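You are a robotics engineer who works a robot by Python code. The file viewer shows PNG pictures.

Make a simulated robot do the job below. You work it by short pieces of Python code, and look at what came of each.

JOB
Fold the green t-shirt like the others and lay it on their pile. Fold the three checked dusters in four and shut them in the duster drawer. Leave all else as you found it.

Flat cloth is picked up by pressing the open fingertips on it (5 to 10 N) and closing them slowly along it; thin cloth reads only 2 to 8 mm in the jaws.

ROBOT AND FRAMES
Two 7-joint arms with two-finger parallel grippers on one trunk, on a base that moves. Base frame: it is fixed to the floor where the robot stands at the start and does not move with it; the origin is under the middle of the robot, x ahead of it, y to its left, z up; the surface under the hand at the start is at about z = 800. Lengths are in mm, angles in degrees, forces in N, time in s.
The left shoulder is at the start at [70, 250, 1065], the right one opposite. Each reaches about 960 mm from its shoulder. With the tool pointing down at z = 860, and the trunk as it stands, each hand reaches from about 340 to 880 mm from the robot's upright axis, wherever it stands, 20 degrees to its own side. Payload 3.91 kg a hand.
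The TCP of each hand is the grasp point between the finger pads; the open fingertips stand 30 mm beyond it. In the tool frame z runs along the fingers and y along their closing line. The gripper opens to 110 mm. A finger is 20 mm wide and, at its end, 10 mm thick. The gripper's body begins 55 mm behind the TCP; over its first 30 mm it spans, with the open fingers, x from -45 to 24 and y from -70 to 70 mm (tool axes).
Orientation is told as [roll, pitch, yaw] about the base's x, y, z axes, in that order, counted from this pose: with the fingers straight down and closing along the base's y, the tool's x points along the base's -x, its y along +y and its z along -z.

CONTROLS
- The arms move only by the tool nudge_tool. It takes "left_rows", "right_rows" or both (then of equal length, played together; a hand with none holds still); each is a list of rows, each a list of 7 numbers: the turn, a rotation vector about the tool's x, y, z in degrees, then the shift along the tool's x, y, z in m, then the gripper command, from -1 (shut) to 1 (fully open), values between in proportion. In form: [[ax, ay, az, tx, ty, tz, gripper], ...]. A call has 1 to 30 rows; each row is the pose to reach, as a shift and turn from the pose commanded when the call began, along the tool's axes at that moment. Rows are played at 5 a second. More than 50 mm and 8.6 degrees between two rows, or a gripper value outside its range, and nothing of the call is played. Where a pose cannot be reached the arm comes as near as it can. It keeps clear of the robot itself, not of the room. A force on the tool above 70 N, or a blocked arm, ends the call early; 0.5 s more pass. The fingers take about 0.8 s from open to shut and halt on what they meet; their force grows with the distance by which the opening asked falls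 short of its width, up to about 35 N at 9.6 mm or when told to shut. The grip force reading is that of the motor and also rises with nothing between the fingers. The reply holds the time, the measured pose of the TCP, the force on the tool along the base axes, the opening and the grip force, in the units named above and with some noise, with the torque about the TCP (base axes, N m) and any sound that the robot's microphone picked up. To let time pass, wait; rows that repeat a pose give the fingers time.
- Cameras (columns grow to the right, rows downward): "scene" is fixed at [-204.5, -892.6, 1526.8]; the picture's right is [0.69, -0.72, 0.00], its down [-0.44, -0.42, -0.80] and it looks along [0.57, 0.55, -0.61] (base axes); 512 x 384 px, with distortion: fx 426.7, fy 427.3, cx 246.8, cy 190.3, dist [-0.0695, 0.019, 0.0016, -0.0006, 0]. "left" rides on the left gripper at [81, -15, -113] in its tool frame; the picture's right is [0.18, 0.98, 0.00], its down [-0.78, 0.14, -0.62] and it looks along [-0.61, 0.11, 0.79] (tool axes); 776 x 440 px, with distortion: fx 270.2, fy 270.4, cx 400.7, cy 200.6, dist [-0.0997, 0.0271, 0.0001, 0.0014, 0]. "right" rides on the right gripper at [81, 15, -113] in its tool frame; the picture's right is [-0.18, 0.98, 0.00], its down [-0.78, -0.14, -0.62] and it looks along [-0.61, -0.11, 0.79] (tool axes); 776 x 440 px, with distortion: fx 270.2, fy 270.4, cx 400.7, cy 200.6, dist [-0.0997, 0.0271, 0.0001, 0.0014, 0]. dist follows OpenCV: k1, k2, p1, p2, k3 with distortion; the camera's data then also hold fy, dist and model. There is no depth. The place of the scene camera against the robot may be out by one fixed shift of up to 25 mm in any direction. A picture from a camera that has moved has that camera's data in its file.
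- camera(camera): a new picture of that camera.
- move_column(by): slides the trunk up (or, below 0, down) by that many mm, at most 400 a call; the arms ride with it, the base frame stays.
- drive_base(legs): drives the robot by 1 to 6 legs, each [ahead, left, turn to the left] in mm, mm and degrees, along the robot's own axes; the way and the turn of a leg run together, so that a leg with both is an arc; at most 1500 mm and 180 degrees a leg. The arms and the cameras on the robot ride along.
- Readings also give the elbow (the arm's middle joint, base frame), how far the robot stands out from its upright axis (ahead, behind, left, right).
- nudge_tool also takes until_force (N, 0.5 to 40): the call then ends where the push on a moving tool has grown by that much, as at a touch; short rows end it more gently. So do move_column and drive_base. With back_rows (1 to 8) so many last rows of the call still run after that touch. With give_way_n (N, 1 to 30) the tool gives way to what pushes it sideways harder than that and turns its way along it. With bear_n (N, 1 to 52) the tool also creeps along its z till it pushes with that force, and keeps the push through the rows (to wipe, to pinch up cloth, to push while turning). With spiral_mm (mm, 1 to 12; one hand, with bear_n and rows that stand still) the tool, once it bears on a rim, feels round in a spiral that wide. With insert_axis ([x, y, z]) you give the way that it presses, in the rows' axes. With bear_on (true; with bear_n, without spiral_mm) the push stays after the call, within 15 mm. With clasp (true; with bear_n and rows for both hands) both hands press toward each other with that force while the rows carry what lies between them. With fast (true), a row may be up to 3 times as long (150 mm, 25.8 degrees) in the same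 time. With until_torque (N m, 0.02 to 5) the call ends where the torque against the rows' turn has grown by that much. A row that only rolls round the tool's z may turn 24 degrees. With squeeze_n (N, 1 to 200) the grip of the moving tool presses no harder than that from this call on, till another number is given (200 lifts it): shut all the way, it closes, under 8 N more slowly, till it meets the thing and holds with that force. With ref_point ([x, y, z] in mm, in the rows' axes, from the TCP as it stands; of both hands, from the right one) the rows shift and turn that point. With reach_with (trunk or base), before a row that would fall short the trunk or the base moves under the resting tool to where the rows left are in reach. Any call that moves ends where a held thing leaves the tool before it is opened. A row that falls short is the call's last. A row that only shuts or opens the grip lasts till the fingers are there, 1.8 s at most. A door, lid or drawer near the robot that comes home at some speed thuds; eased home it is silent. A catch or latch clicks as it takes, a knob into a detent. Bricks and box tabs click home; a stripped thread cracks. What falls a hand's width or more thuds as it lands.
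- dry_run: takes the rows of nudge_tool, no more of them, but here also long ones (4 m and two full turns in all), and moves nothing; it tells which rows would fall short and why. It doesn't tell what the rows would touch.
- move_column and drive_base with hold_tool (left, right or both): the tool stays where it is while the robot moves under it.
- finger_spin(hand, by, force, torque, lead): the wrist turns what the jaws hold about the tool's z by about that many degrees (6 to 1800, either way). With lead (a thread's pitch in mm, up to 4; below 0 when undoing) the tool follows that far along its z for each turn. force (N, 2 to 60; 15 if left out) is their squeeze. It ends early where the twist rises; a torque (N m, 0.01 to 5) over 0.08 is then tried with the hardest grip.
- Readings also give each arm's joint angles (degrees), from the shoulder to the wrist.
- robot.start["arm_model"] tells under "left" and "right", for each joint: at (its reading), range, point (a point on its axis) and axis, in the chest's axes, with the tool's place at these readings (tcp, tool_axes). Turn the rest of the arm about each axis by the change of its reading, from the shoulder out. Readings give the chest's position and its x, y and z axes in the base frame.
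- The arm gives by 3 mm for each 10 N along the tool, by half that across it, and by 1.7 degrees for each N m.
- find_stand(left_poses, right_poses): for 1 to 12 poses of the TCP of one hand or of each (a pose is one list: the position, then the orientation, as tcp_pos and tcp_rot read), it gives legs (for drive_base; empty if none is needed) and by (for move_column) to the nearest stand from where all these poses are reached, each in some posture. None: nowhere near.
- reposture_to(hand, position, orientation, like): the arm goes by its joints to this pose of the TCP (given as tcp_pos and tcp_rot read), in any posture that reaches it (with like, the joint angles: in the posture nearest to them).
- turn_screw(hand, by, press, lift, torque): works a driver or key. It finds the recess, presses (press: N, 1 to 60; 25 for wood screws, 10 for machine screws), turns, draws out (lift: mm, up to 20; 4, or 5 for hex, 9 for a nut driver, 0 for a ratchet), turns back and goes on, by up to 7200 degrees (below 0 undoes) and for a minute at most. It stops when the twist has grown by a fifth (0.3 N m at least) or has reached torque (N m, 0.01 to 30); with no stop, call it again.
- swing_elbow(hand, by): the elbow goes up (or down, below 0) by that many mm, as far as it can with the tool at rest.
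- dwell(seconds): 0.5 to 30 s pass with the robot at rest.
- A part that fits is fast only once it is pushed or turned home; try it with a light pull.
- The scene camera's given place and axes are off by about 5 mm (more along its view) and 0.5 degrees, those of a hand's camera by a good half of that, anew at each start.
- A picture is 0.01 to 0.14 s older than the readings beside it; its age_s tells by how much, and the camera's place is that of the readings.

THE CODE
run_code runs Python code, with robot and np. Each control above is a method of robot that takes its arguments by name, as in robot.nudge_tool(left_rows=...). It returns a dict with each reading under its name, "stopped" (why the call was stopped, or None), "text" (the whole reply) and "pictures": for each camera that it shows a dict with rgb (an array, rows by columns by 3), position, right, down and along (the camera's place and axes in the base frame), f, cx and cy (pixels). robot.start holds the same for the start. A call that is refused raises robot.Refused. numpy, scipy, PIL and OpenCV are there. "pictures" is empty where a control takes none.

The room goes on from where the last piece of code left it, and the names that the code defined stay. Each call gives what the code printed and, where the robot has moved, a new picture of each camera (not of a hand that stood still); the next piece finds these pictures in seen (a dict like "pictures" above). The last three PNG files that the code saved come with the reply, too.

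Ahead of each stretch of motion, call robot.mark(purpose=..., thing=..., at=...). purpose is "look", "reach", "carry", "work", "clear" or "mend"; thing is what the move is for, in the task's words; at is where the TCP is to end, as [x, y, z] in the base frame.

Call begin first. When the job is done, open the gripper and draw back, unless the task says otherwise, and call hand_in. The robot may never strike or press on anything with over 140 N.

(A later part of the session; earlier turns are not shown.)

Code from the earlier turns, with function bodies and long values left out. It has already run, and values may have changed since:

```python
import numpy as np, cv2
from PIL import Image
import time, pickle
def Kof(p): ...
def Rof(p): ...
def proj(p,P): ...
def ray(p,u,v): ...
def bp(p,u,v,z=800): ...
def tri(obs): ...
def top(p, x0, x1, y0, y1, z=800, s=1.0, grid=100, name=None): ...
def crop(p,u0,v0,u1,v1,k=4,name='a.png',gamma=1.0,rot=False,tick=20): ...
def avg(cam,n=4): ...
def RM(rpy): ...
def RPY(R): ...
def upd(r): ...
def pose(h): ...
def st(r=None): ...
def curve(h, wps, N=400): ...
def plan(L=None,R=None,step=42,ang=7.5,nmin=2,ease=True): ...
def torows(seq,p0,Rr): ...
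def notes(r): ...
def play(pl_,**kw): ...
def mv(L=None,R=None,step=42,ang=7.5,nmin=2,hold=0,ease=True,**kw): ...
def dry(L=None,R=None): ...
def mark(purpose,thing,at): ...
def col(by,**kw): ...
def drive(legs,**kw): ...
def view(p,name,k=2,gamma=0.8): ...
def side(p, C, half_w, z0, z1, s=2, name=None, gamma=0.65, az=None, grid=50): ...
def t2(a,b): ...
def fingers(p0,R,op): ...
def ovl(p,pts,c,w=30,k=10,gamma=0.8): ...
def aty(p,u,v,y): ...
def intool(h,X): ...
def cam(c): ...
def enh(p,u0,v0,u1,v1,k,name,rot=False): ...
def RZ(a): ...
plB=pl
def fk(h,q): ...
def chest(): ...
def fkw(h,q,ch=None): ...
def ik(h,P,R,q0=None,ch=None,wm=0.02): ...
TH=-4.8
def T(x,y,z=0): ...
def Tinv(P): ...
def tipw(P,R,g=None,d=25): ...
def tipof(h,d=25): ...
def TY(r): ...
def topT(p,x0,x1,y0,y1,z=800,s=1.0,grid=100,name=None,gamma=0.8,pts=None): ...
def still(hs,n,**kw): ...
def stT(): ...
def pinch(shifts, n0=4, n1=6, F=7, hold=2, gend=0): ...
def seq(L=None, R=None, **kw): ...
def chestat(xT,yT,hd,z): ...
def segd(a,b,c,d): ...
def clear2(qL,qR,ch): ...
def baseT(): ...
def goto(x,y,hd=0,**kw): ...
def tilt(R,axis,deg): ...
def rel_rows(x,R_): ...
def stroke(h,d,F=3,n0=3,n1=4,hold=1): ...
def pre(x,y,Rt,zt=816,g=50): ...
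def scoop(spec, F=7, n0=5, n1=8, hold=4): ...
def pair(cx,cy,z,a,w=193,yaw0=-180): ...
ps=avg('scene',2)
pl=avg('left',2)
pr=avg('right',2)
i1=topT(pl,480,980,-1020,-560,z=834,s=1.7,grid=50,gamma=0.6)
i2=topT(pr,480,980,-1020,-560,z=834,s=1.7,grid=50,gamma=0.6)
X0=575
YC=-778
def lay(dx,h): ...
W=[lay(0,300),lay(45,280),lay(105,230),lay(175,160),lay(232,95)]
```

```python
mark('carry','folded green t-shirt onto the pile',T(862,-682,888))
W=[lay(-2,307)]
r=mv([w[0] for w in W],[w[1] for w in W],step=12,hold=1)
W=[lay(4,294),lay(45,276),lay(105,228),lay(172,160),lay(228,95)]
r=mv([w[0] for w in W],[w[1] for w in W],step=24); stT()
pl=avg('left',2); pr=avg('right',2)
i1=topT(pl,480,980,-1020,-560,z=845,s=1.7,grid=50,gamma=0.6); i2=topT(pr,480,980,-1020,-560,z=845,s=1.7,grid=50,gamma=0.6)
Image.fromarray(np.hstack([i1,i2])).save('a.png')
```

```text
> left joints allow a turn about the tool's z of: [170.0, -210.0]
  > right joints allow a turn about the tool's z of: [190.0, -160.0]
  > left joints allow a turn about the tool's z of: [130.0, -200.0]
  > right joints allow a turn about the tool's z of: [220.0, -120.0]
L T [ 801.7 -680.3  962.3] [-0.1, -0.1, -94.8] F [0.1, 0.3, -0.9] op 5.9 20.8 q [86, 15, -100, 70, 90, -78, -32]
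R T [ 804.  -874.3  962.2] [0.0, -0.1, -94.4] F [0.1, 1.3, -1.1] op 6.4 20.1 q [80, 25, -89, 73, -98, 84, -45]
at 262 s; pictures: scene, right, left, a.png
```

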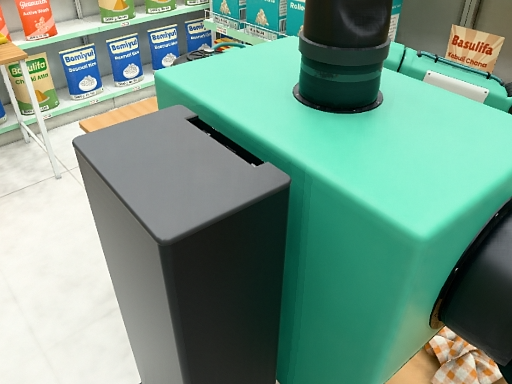

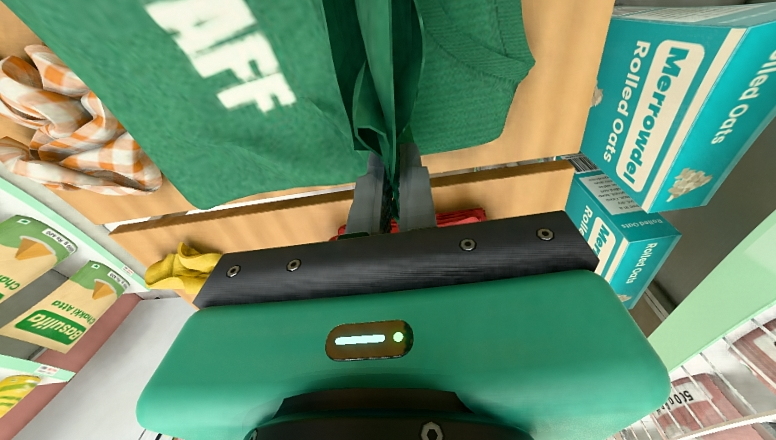

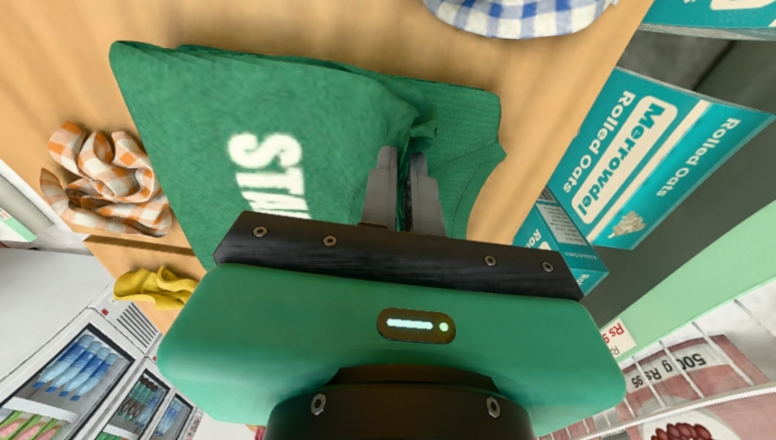

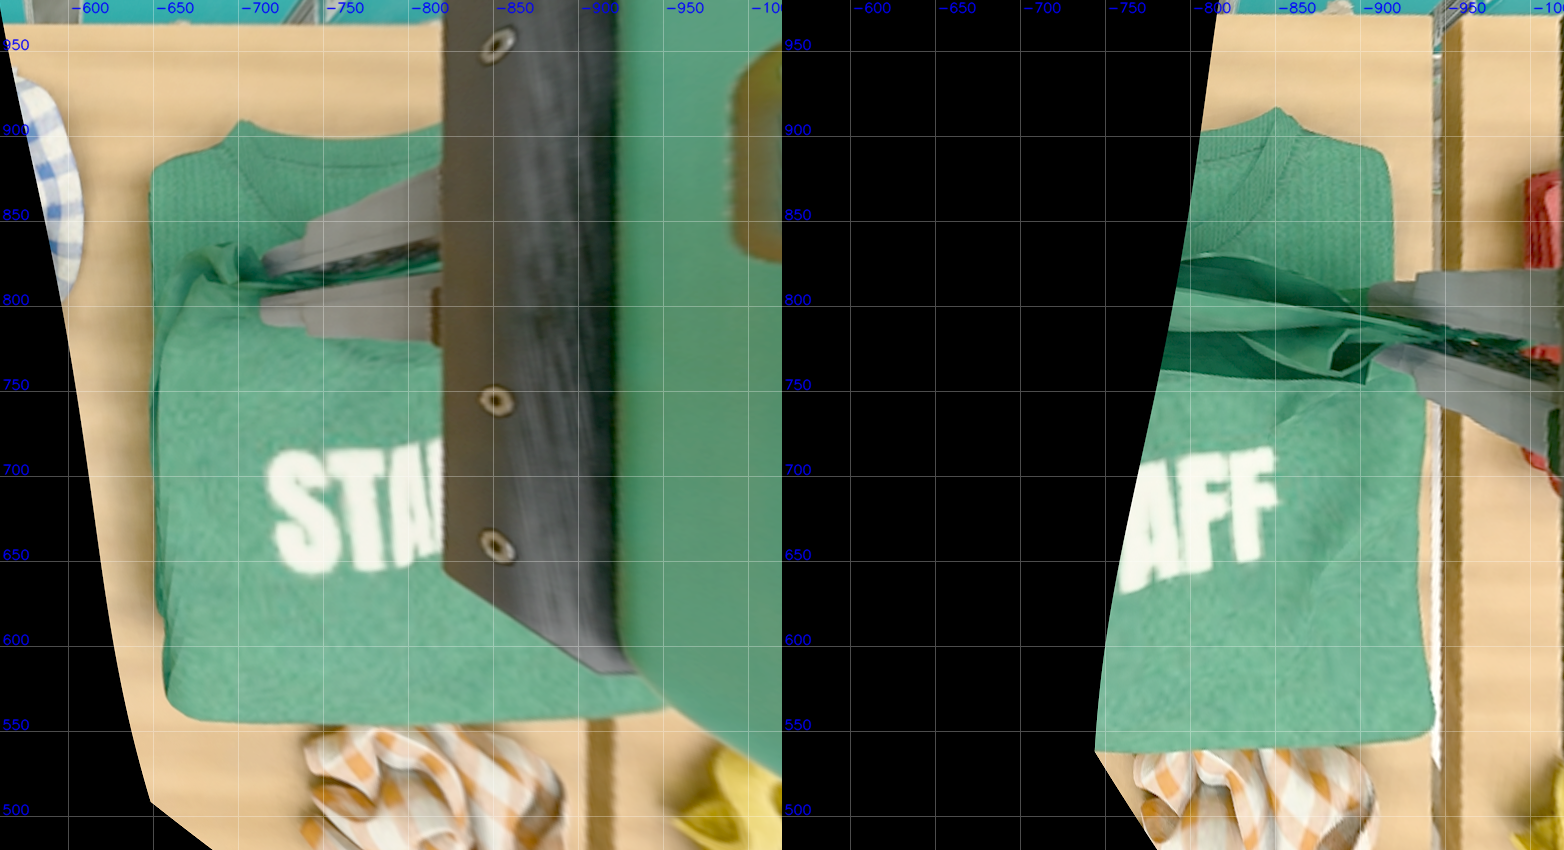

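```python
W=[lay(266,50),lay(286,22)]
r=mv([w[0] for w in W],[w[1] for w in W],step=18); stT()
mark('clear','folded green t-shirt',T(880,-682,960))
rows=[(286,20,0),(295,19,22),(302,19,34),(314,19,36),(326,20,36),(334,26,36),(336,50,40),(325,90,50),(300,125,60)]
Ls=[lay(a,b)[0]+(g,) for a,b,g in rows]; Rs=[lay(a,b)[1]+(g,) for a,b,g in rows]
print(robot.dry_run(left_rows=torows([(p,RM(r_),g) for p,r_,g in Ls],*pose('left')),right_rows=torows([(p,RM(r_),g) for p,r_,g in Rs],*pose('right')))['text'])
```

```text
> left joints allow a turn about the tool's z of: [120.0, -220.0]
  > right joints allow a turn about the tool's z of: [230.0, -110.0]
L T [ 860.9 -681.3  887.5] [0.1, -0.1, -94.8] F [-1.2, 0.2, 2.6] op 5.8 22.0 q [78, 6, -99, 46, 88, -75, -46]
R T [ 860.2 -874.8  889.4] [0.0, -0.1, -95.1] F [-1.0, 0.0, 1.3] op 6.2 21.1 q [75, 15, -89, 50, -99, 78, -57]
every row is in reach
at 264 s; pictures: scene, right, left
```

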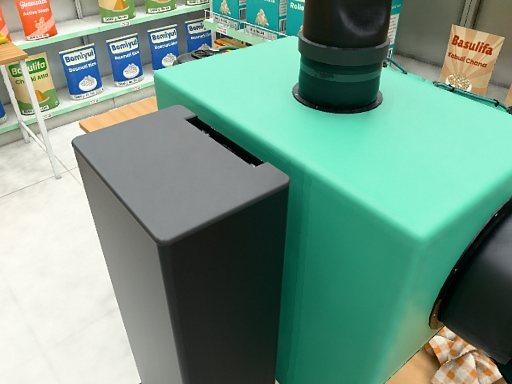

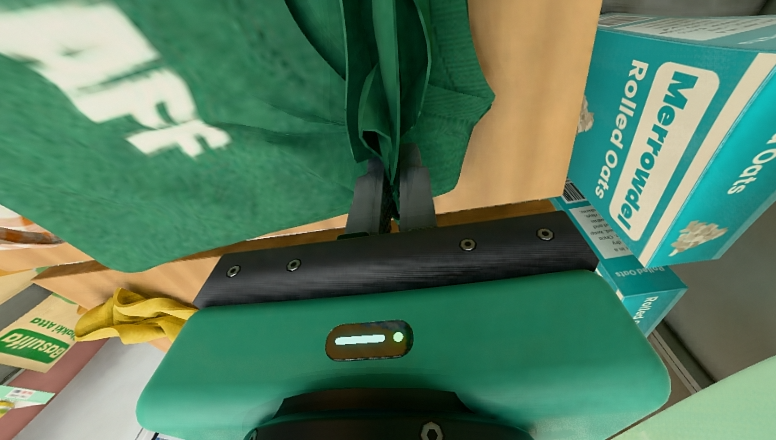

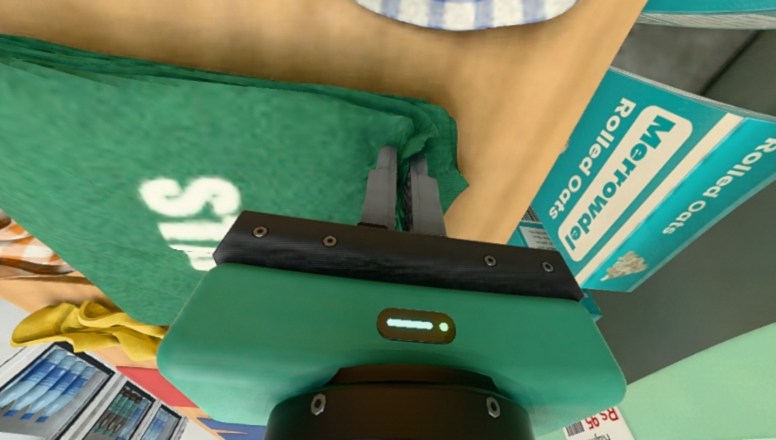

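```python
rows=[(290,25,14),(298,26,30),(308,26,36),(320,26,36),(330,27,36),(334,34,36),(332,60,40),(315,100,50),(280,135,60),(240,165,66),(205,185,70),(190,190,70)]
Ls=[lay(a,b)[0]+(g,) for a,b,g in rows]; Rs=[lay(a,b)[1]+(g,) for a,b,g in rows]
r=seq(Ls,Rs); stT()
pl=avg('left',3); pr=avg('right',3)
i1=topT(pl,500,980,-1000,-580,z=860,s=1.9,grid=50,gamma=0.6); i2=topT(pr,500,980,-1000,-580,z=860,s=1.9,grid=50,gamma=0.6)
Image.fromarray(np.hstack([i1,i2])).save('a.png')
```

```text
> left joints allow a turn about the tool's z of: [140.0, -200.0]
  > right joints allow a turn about the tool's z of: [210.0, -130.0]
L T [ 766.1 -683.3 1057.1] [0.0, -0.3, -95.0] F [-0.6, 1.2, 0.5] op 70.7 0.2 q [93, 19, -96, 81, 94, -85, -26]
R T [ 766.1 -874.7 1055.8] [0.1, 0.2, -94.6] F [0.6, 0.0, -0.1] op 69.7 0.1 q [86, 30, -85, 84, -94, 92, -39]
at 268 s; pictures: scene, right, left, a.png
```

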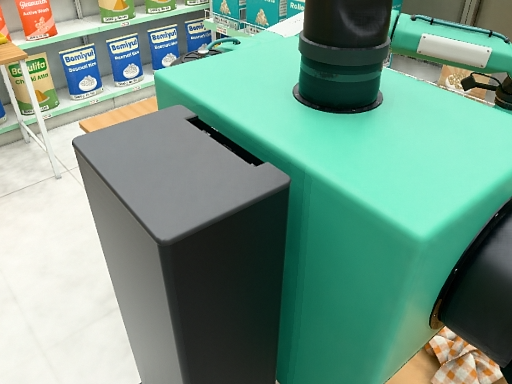

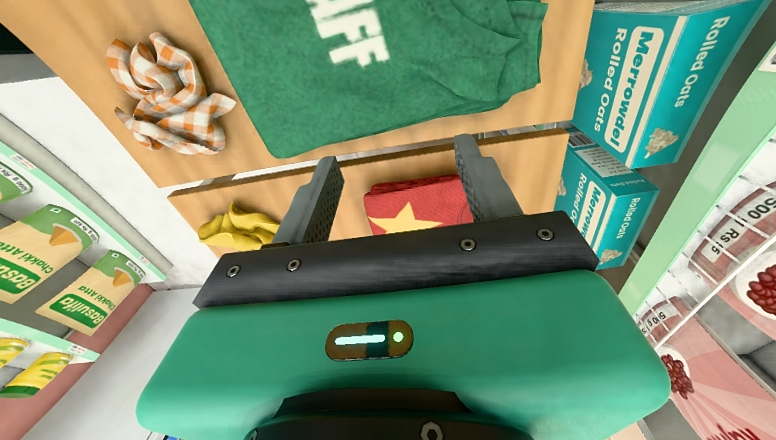

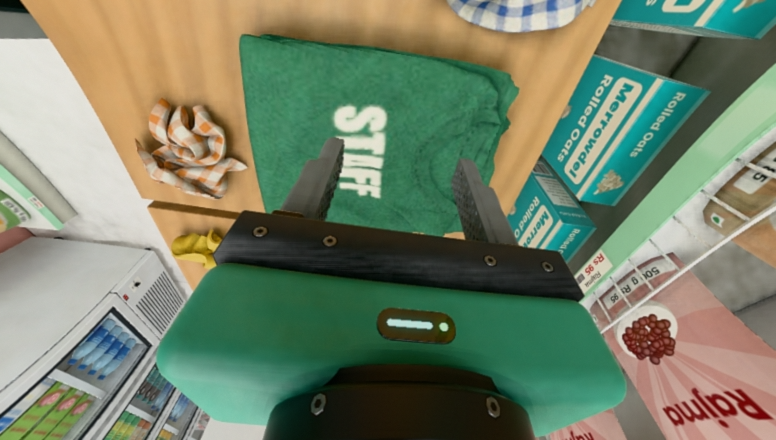

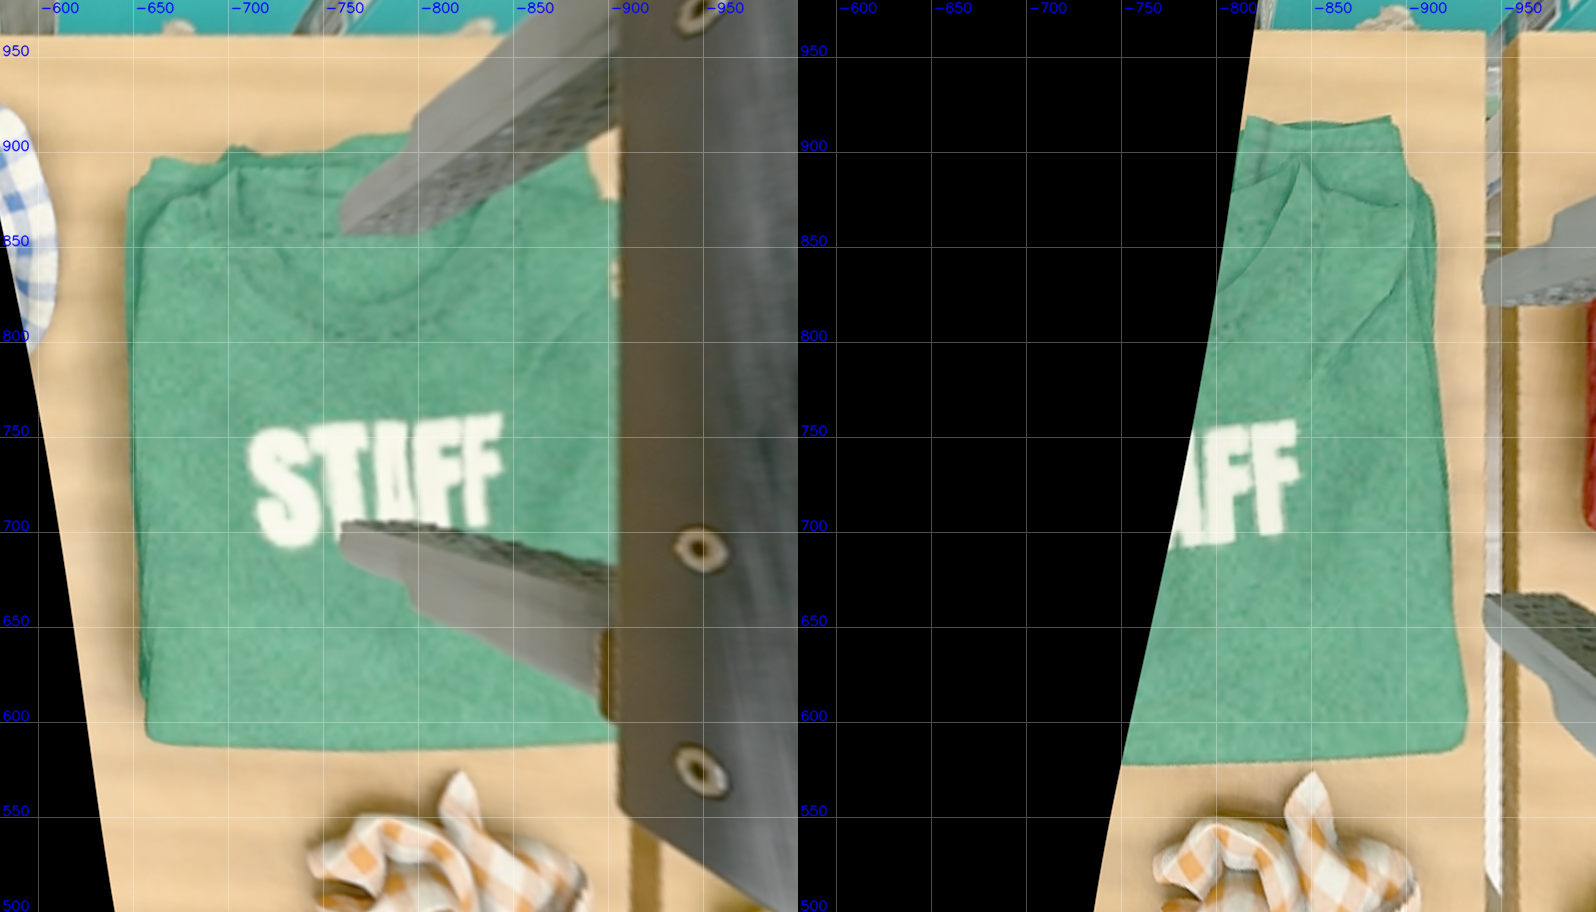

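```python
def pxT(p,x,y,z): return proj(p,T(x,y,z))
for a,b in[((762,-843),(759,-841)),((703,-836),(699,-834))]:
    X,e=tri([(pl,*pxT(pl,*a,860)),(pr,*pxT(pr,*b,860))]); print(Tinv(X).round(),e)
crop(pl,225,20,535,240,4.4,'a.png',0.6)
crop(pl,125,85,260,210,8,'b.png',0.9,tick=10)
crop(pr,95,20,250,170,7,'c.png',0.9,tick=10);
plO=pl; prO=pr
```

```text
[ 761. -840.  864.] [1.3, 1.3]
[ 702. -833.  865.] [1.8, 1.8]
at 268 s; pictures: a.png, b.png, c.png
```

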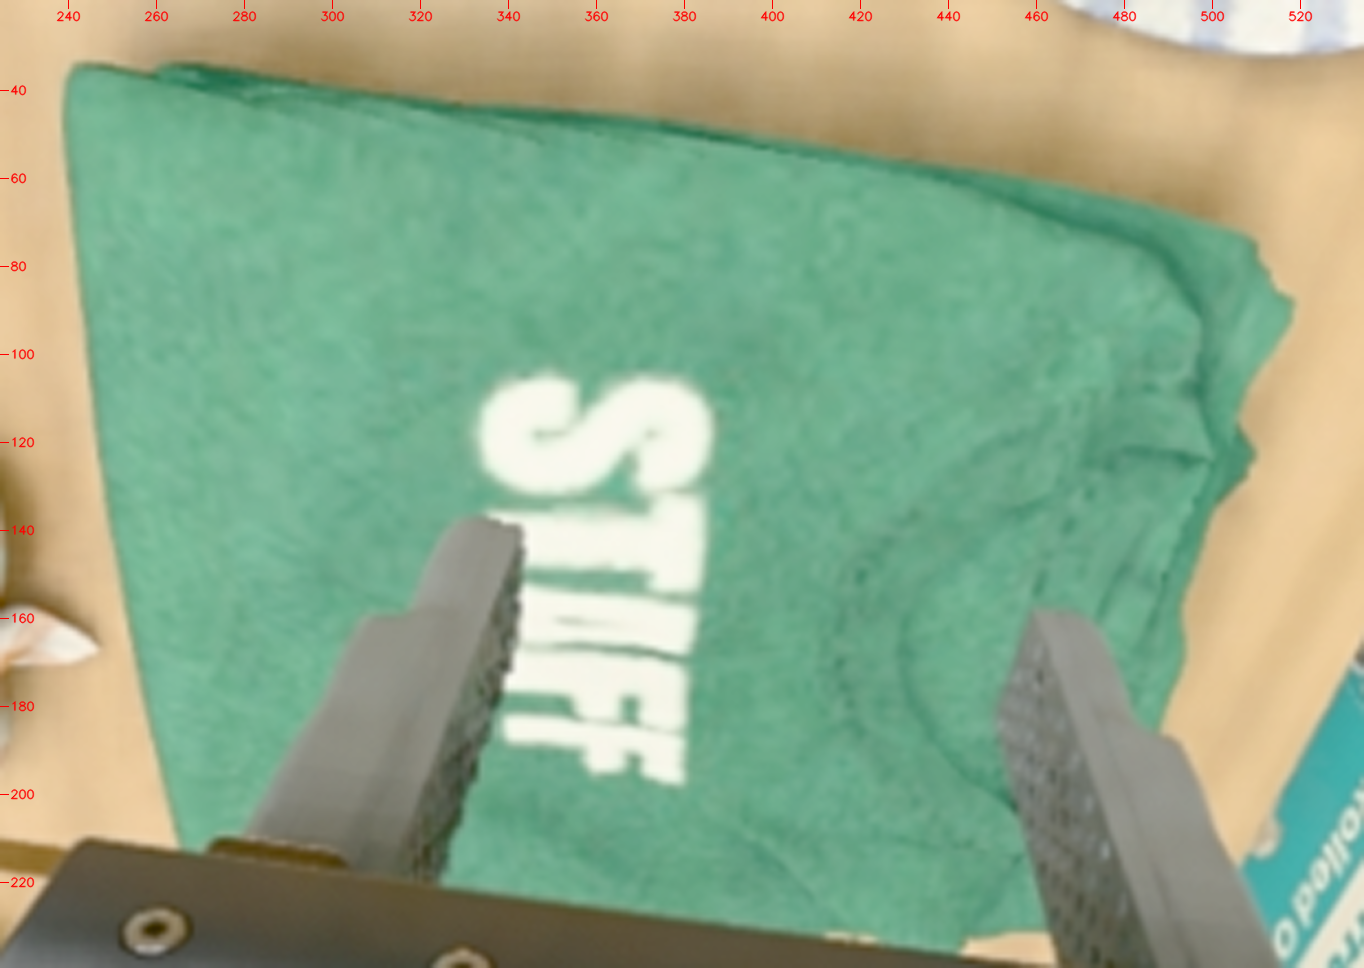

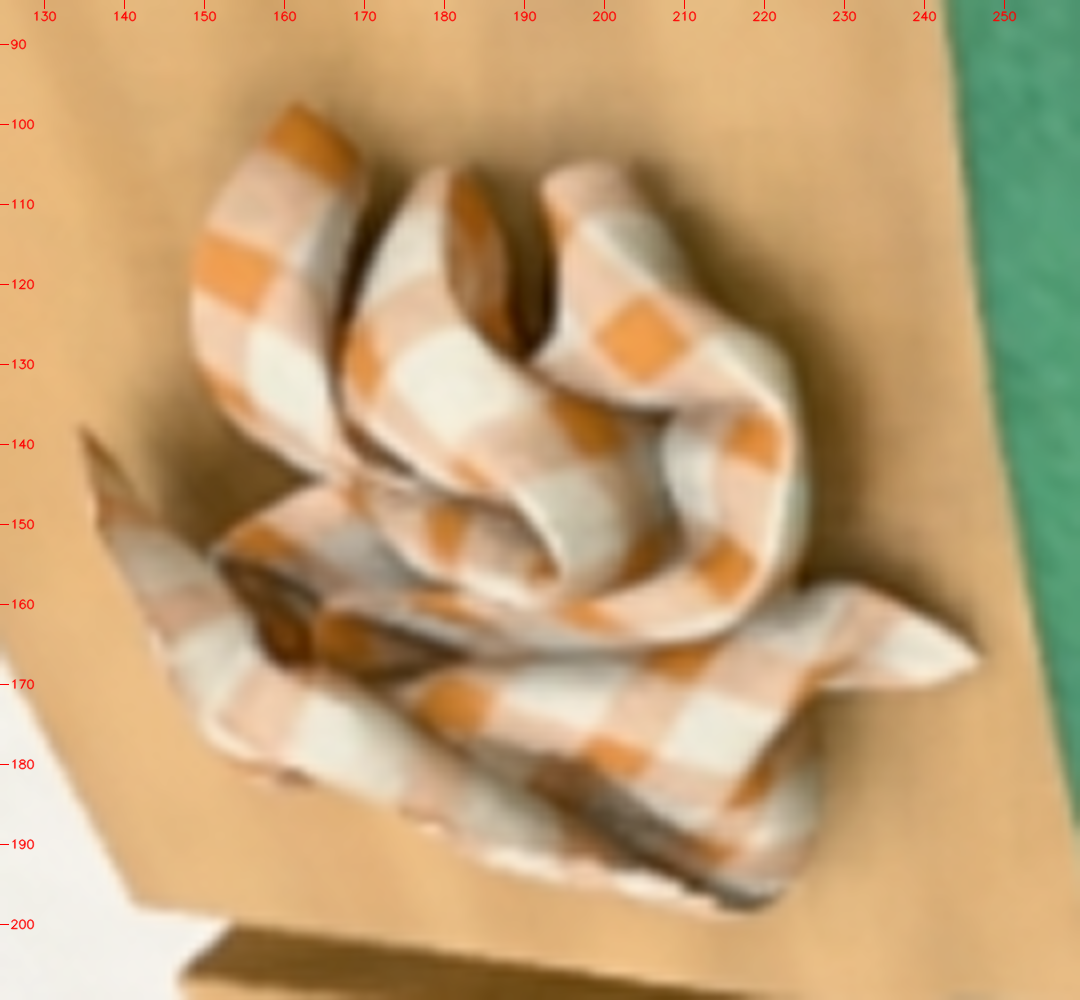

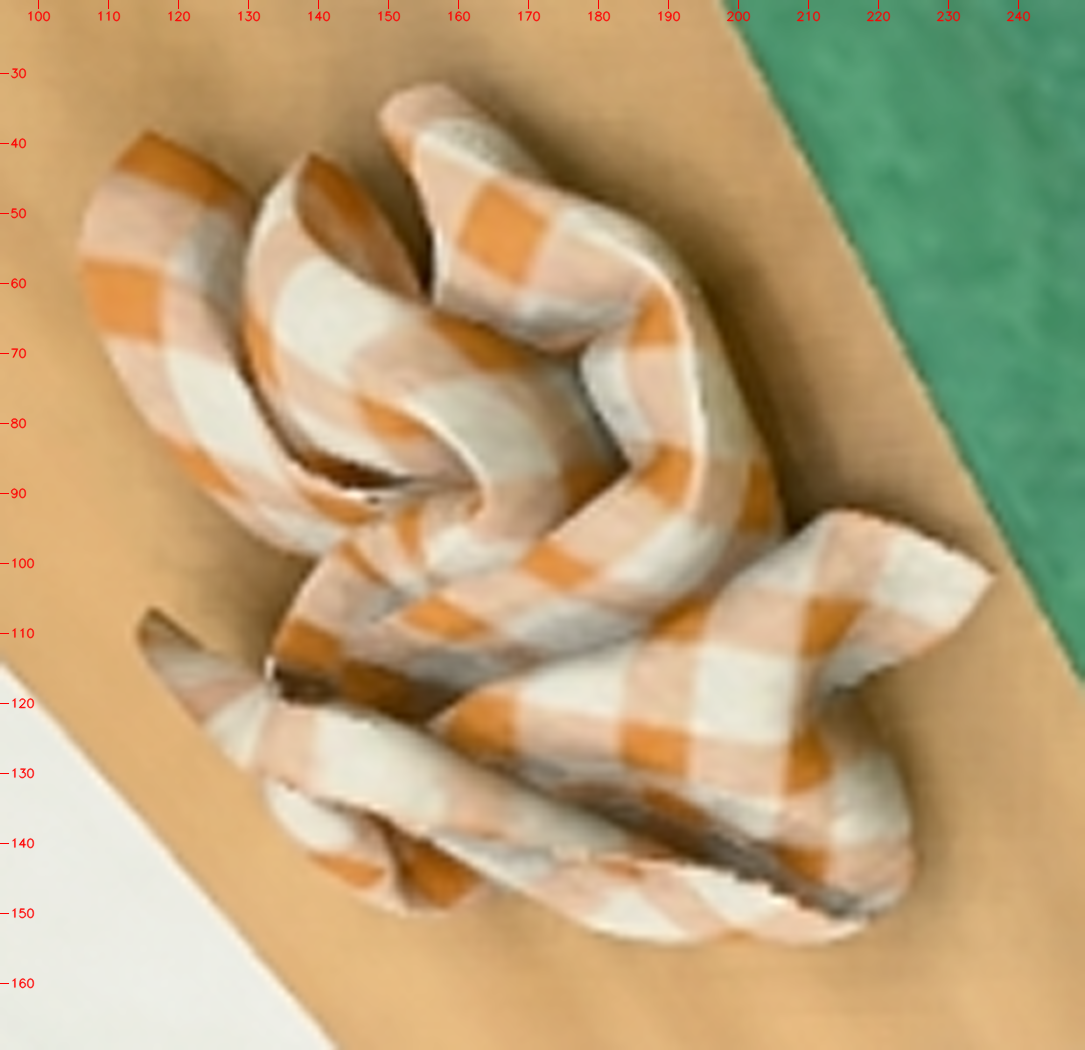

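```python
def t3(*o):
    X,e=tri(list(o)); print(Tinv(X).round(),e); return Tinv(X)
C1=t3((pl,247,166.5),(pr,236.5,102)); C2=t3((pl,134,137.5),(pr,116,106))
t3((pl,230,157),(pr,215,92)); t3((pl,226,170),(pr,212,119)); t3((pl,218,198),(pr,217,151)); t3((pl,151,177),(pr,133,131));t3((pl,161,97),(pr,116,38))
# one orange check
a=[t3((pl,*u),(pr,*v)) for u,v in(((205,121),(165,45)),((211,127),(173,49)),((205,132),(169,60)),((199,127),(160,55)))]
print([np.linalg.norm(a[i]-a[i-1]).round() for i in range(4)])
topT(pr,330,560,-930,-720,z=830,s=5,grid=20,gamma=0.9,name='a.png');
```

```text
[ 542. -861.  807.] [2.4, 2.4]
[ 380. -827.  822.] [2.7, 2.7]
[ 523. -841.  814.] [1.0, 1.0]
[ 504. -872.  813.] [6.7, 6.7]
[ 496. -913.  835.] [2.8, 2.8]
[ 437. -852.  876.] [1.2, 1.2]
[ 441. -759.  816.] [2.5, 2.5]
[ 508. -778.  831.] [2.3, 2.3]
[ 517. -784.  835.] [2.1, 2.1]
[ 506. -793.  836.] [2.8, 2.8]
[ 500. -786.  837.] [2.9, 2.9]
[np.float64(12.0), np.float64(12.0), np.float64(14.0), np.float64(9.0)]
at 268 s; pictures: a.png
```

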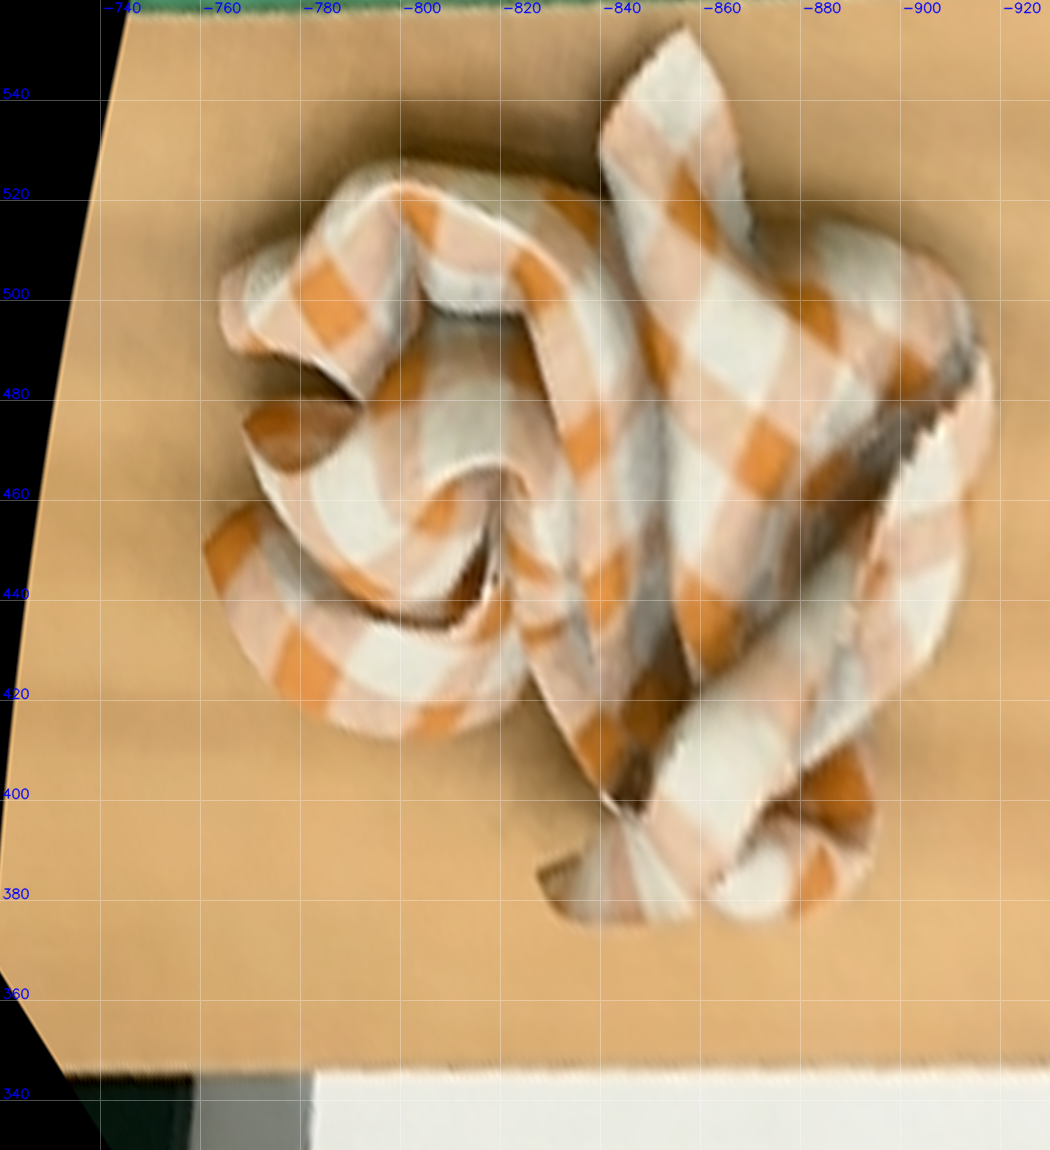

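```python
mark('reach','orange duster corners',T(528,-858,832))
goto(5,-770,0)
RL=tilt(TY([0,0,-24]),T(np.cos(np.radians(66)),np.sin(np.radians(66))),-15)
print(Tinv(RL[:,2]).round(2))
RR=TY([0,0,-180])
Lw=[(T(500,-740,1020),TY([0,0,-60]),50),tipw(T(388,-828,900),RL,40,30)]
Rw=[(T(590,-920,1010),TY([0,0,-135]),55),tipw(T(532,-858,880),RR,46,30)]
dry(Lw+[tipw(T(392,-833,815),RL,40,30)],Rw+[tipw(T(528,-858,802),RR,46,30)])
a=ik('left',*Lw[1][:2]); b=ik('right',*Rw[1][:2]); print(a,b,clear2(a[0],b[0],chest()))
```

```text
base T [ 3.400e+00 -7.727e+02  1.000e-01]
[ 0.24 -0.11 -0.97]
every row is in reach
(array([ 68.,  13., -97., 121.,  51., -90.,  85.]), 0.0, 0.0, array([ 404., -485., 1113.])) (array([  69.,   31.,  -88.,  103., -109.,   85.,   73.]), 0.0, 0.0, array([  306., -1235.,  1137.])) 172
at 270 s; pictures: scene, right, left
```

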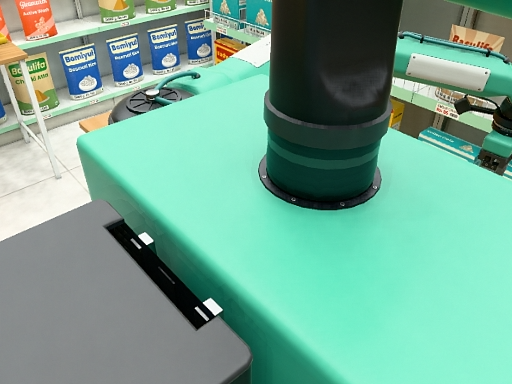

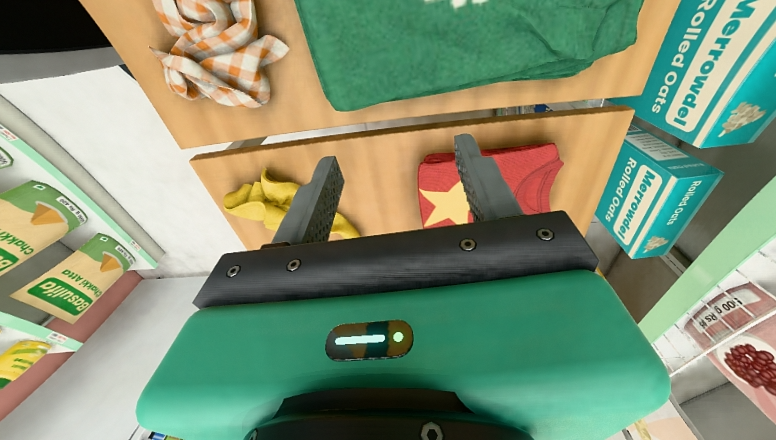

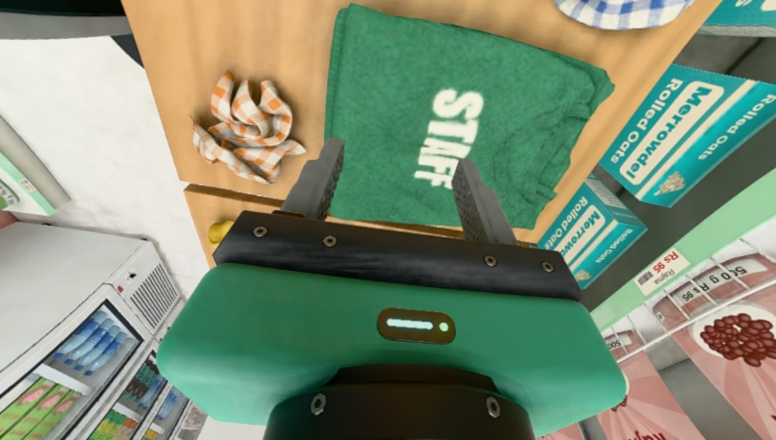

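```python
import inspect
stT()
print(baseT())
print(Lw); print(Rw)
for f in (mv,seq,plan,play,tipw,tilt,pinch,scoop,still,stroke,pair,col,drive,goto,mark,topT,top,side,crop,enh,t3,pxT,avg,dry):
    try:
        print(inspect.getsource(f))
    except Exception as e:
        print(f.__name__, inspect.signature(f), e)
```

```text
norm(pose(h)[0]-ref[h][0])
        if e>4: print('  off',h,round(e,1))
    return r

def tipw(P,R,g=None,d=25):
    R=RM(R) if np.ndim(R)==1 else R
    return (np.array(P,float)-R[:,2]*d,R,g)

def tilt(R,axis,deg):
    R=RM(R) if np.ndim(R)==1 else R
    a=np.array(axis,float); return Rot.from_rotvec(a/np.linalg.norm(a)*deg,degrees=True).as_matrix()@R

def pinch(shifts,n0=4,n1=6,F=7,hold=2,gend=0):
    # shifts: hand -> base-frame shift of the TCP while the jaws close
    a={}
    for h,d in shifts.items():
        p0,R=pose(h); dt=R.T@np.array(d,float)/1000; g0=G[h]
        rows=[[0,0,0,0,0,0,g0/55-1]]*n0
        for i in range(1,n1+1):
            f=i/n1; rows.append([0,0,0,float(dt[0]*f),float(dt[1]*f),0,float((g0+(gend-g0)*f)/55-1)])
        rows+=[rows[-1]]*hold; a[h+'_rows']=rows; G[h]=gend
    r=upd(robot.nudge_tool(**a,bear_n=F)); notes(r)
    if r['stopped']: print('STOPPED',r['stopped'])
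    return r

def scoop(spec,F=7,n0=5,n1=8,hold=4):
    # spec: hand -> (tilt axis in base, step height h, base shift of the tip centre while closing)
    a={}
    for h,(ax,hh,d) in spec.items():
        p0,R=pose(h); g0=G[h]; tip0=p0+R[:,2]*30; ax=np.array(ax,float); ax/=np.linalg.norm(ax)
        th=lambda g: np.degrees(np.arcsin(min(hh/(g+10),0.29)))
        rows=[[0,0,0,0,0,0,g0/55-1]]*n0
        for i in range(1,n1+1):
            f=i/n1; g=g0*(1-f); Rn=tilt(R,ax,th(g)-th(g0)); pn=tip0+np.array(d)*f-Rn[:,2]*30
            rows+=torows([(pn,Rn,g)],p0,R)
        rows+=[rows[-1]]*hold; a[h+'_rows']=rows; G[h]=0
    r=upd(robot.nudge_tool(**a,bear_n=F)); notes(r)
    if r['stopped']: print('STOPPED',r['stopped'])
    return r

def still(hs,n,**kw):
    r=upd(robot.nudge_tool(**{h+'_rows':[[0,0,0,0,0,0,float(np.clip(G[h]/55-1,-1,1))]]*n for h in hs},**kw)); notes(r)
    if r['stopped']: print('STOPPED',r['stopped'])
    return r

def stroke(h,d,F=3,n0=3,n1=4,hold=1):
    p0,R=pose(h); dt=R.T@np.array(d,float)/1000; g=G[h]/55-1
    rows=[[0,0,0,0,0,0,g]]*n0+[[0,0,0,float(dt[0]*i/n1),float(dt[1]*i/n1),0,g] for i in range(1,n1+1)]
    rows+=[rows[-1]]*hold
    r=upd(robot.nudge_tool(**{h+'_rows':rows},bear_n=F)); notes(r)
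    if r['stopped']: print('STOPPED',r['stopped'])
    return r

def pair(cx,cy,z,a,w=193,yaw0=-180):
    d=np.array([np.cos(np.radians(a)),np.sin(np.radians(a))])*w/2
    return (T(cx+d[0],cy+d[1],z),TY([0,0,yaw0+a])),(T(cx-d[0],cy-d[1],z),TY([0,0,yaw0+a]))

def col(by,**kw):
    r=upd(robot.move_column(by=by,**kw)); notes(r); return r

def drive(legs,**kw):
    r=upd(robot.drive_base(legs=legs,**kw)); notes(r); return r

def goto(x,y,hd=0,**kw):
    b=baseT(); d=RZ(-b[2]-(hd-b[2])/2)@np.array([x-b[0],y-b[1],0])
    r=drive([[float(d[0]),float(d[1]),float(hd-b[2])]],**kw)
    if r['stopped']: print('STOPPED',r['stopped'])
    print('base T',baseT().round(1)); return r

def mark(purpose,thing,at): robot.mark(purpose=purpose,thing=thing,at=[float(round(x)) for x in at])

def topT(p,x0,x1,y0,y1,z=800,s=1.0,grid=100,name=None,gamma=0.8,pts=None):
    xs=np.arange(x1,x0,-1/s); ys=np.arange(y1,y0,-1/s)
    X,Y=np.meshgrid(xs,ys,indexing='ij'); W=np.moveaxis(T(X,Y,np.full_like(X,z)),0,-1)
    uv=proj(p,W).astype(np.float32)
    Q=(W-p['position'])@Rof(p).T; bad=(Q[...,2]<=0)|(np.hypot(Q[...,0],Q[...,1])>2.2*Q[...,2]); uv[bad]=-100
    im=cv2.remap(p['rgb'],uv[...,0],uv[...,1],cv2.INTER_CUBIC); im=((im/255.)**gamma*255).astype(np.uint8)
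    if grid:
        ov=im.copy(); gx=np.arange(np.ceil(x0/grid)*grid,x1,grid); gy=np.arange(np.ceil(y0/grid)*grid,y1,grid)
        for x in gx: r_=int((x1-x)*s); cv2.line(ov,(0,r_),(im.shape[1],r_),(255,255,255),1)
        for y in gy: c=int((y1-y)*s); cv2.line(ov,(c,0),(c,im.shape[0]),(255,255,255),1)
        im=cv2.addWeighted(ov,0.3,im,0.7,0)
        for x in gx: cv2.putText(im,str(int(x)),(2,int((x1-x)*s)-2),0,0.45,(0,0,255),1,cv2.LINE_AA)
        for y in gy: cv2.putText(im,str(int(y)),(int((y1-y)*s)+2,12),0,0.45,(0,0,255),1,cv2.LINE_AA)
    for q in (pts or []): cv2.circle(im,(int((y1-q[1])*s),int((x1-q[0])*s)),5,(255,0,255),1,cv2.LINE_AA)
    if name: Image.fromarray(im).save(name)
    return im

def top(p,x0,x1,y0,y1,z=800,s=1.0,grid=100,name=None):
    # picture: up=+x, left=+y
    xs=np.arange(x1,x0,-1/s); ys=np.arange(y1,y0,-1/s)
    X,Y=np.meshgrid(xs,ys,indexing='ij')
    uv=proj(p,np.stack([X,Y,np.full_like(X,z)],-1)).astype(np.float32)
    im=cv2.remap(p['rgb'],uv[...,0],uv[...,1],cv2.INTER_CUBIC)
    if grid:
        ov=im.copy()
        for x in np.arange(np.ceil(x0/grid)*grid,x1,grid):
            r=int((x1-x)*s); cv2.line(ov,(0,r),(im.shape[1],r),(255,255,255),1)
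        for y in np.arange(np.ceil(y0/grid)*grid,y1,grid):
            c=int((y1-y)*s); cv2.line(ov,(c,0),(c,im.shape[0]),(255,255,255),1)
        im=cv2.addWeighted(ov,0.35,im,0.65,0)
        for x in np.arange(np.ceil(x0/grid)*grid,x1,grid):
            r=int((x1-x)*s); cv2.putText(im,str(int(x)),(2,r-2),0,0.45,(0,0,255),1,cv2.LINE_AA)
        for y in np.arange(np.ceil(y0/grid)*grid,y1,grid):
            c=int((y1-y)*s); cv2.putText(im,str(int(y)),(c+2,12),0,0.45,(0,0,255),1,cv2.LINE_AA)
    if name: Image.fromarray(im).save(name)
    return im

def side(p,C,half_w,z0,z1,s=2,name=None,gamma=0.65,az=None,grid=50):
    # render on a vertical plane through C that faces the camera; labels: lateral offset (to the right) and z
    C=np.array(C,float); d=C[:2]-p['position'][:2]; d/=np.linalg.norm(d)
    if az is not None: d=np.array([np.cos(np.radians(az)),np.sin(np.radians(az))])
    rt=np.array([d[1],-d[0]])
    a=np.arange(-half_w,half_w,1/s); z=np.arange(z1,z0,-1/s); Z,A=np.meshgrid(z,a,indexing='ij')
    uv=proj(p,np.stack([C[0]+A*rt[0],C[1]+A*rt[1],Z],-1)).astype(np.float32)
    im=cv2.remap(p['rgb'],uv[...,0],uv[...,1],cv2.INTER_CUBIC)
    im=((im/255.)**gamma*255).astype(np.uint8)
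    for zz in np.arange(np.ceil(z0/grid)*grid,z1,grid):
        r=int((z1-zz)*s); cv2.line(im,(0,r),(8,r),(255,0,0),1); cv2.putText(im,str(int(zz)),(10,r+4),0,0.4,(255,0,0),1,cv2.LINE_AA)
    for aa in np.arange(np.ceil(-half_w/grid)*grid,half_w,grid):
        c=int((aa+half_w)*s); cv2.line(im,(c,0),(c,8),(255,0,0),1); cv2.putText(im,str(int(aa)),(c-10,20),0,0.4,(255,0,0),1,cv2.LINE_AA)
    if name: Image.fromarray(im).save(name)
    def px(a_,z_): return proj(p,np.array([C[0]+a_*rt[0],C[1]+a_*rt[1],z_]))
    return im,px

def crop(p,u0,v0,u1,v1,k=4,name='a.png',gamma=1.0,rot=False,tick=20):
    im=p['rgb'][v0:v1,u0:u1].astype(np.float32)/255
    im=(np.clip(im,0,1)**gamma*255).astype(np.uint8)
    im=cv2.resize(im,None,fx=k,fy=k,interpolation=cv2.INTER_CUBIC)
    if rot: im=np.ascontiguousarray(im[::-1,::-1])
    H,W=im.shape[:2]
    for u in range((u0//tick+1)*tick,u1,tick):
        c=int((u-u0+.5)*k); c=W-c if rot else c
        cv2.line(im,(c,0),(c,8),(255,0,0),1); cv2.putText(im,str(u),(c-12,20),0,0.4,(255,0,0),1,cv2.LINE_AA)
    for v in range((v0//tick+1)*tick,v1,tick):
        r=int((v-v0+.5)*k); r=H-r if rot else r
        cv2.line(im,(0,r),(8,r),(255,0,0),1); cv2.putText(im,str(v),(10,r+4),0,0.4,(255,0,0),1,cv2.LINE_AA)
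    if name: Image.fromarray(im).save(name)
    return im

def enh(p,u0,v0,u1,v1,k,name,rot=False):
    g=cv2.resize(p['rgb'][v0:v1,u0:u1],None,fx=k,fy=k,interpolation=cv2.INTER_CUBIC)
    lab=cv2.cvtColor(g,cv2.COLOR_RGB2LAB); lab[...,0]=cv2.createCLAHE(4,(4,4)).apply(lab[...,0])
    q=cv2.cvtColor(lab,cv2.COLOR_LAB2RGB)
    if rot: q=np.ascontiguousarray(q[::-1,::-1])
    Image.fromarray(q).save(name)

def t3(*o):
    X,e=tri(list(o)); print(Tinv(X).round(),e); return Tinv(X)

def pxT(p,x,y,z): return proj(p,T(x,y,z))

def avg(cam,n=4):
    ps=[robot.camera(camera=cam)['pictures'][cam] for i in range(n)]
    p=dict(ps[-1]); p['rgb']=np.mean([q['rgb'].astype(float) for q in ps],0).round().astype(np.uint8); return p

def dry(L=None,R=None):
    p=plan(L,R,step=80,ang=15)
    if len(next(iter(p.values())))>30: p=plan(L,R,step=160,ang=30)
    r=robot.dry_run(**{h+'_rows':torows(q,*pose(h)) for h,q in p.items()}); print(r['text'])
at 270 s; pictures: none, as the robot has not moved
```

```python
stT()
print(baseT())
np.set_printoptions(suppress=True,precision=2)
for w in Lw: print('L',Tinv(w[0]).round(),w[2])
for w in Rw: print('R',Tinv(w[0]).round(),w[2])
```

```text
L T [ 657. -724. 1057.] [-0.1, -0.1, -91.9] F [-0.1, 0.8, 0.4] op 70.7 0.1 q [93, 19, -96, 81, 94, -85, -26]
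R T [ 668.7 -913.8 1054.4] [0.0, 0.3, -91.5] F [0.1, -1.2, 0.9] op 69.7 0.1 q [86, 30, -85, 84, -94, 92, -39]
[ 3.37203045e+00 -7.72727901e+02  1.00000000e-01]
L [ 500. -740. 1020.] 50
L [ 381. -825.  929.] 40
R [ 590. -920. 1010.] 55
R [ 532. -858.  910.] 46
at 270 s; pictures: none, as the robot has not moved
```

```python
pl=avg('left',3); pr=avg('right',3); ps=avg('scene',2)
Image.fromarray(np.vstack([pl['rgb'],pr['rgb']])).save('a.png')
a=topT(pl,300,620,-980,-680,z=810,s=2.5,grid=50); b=topT(pr,300,620,-980,-680,z=810,s=2.5,grid=50)
Image.fromarray(np.hstack([a,b])).save('b.png')
Image.fromarray(cv2.resize(ps['rgb'],None,fx=2,fy=2,interpolation=cv2.INTER_CUBIC)).save('c.png')
```

```text
at 270 s; pictures: a.png, b.png, c.png
```

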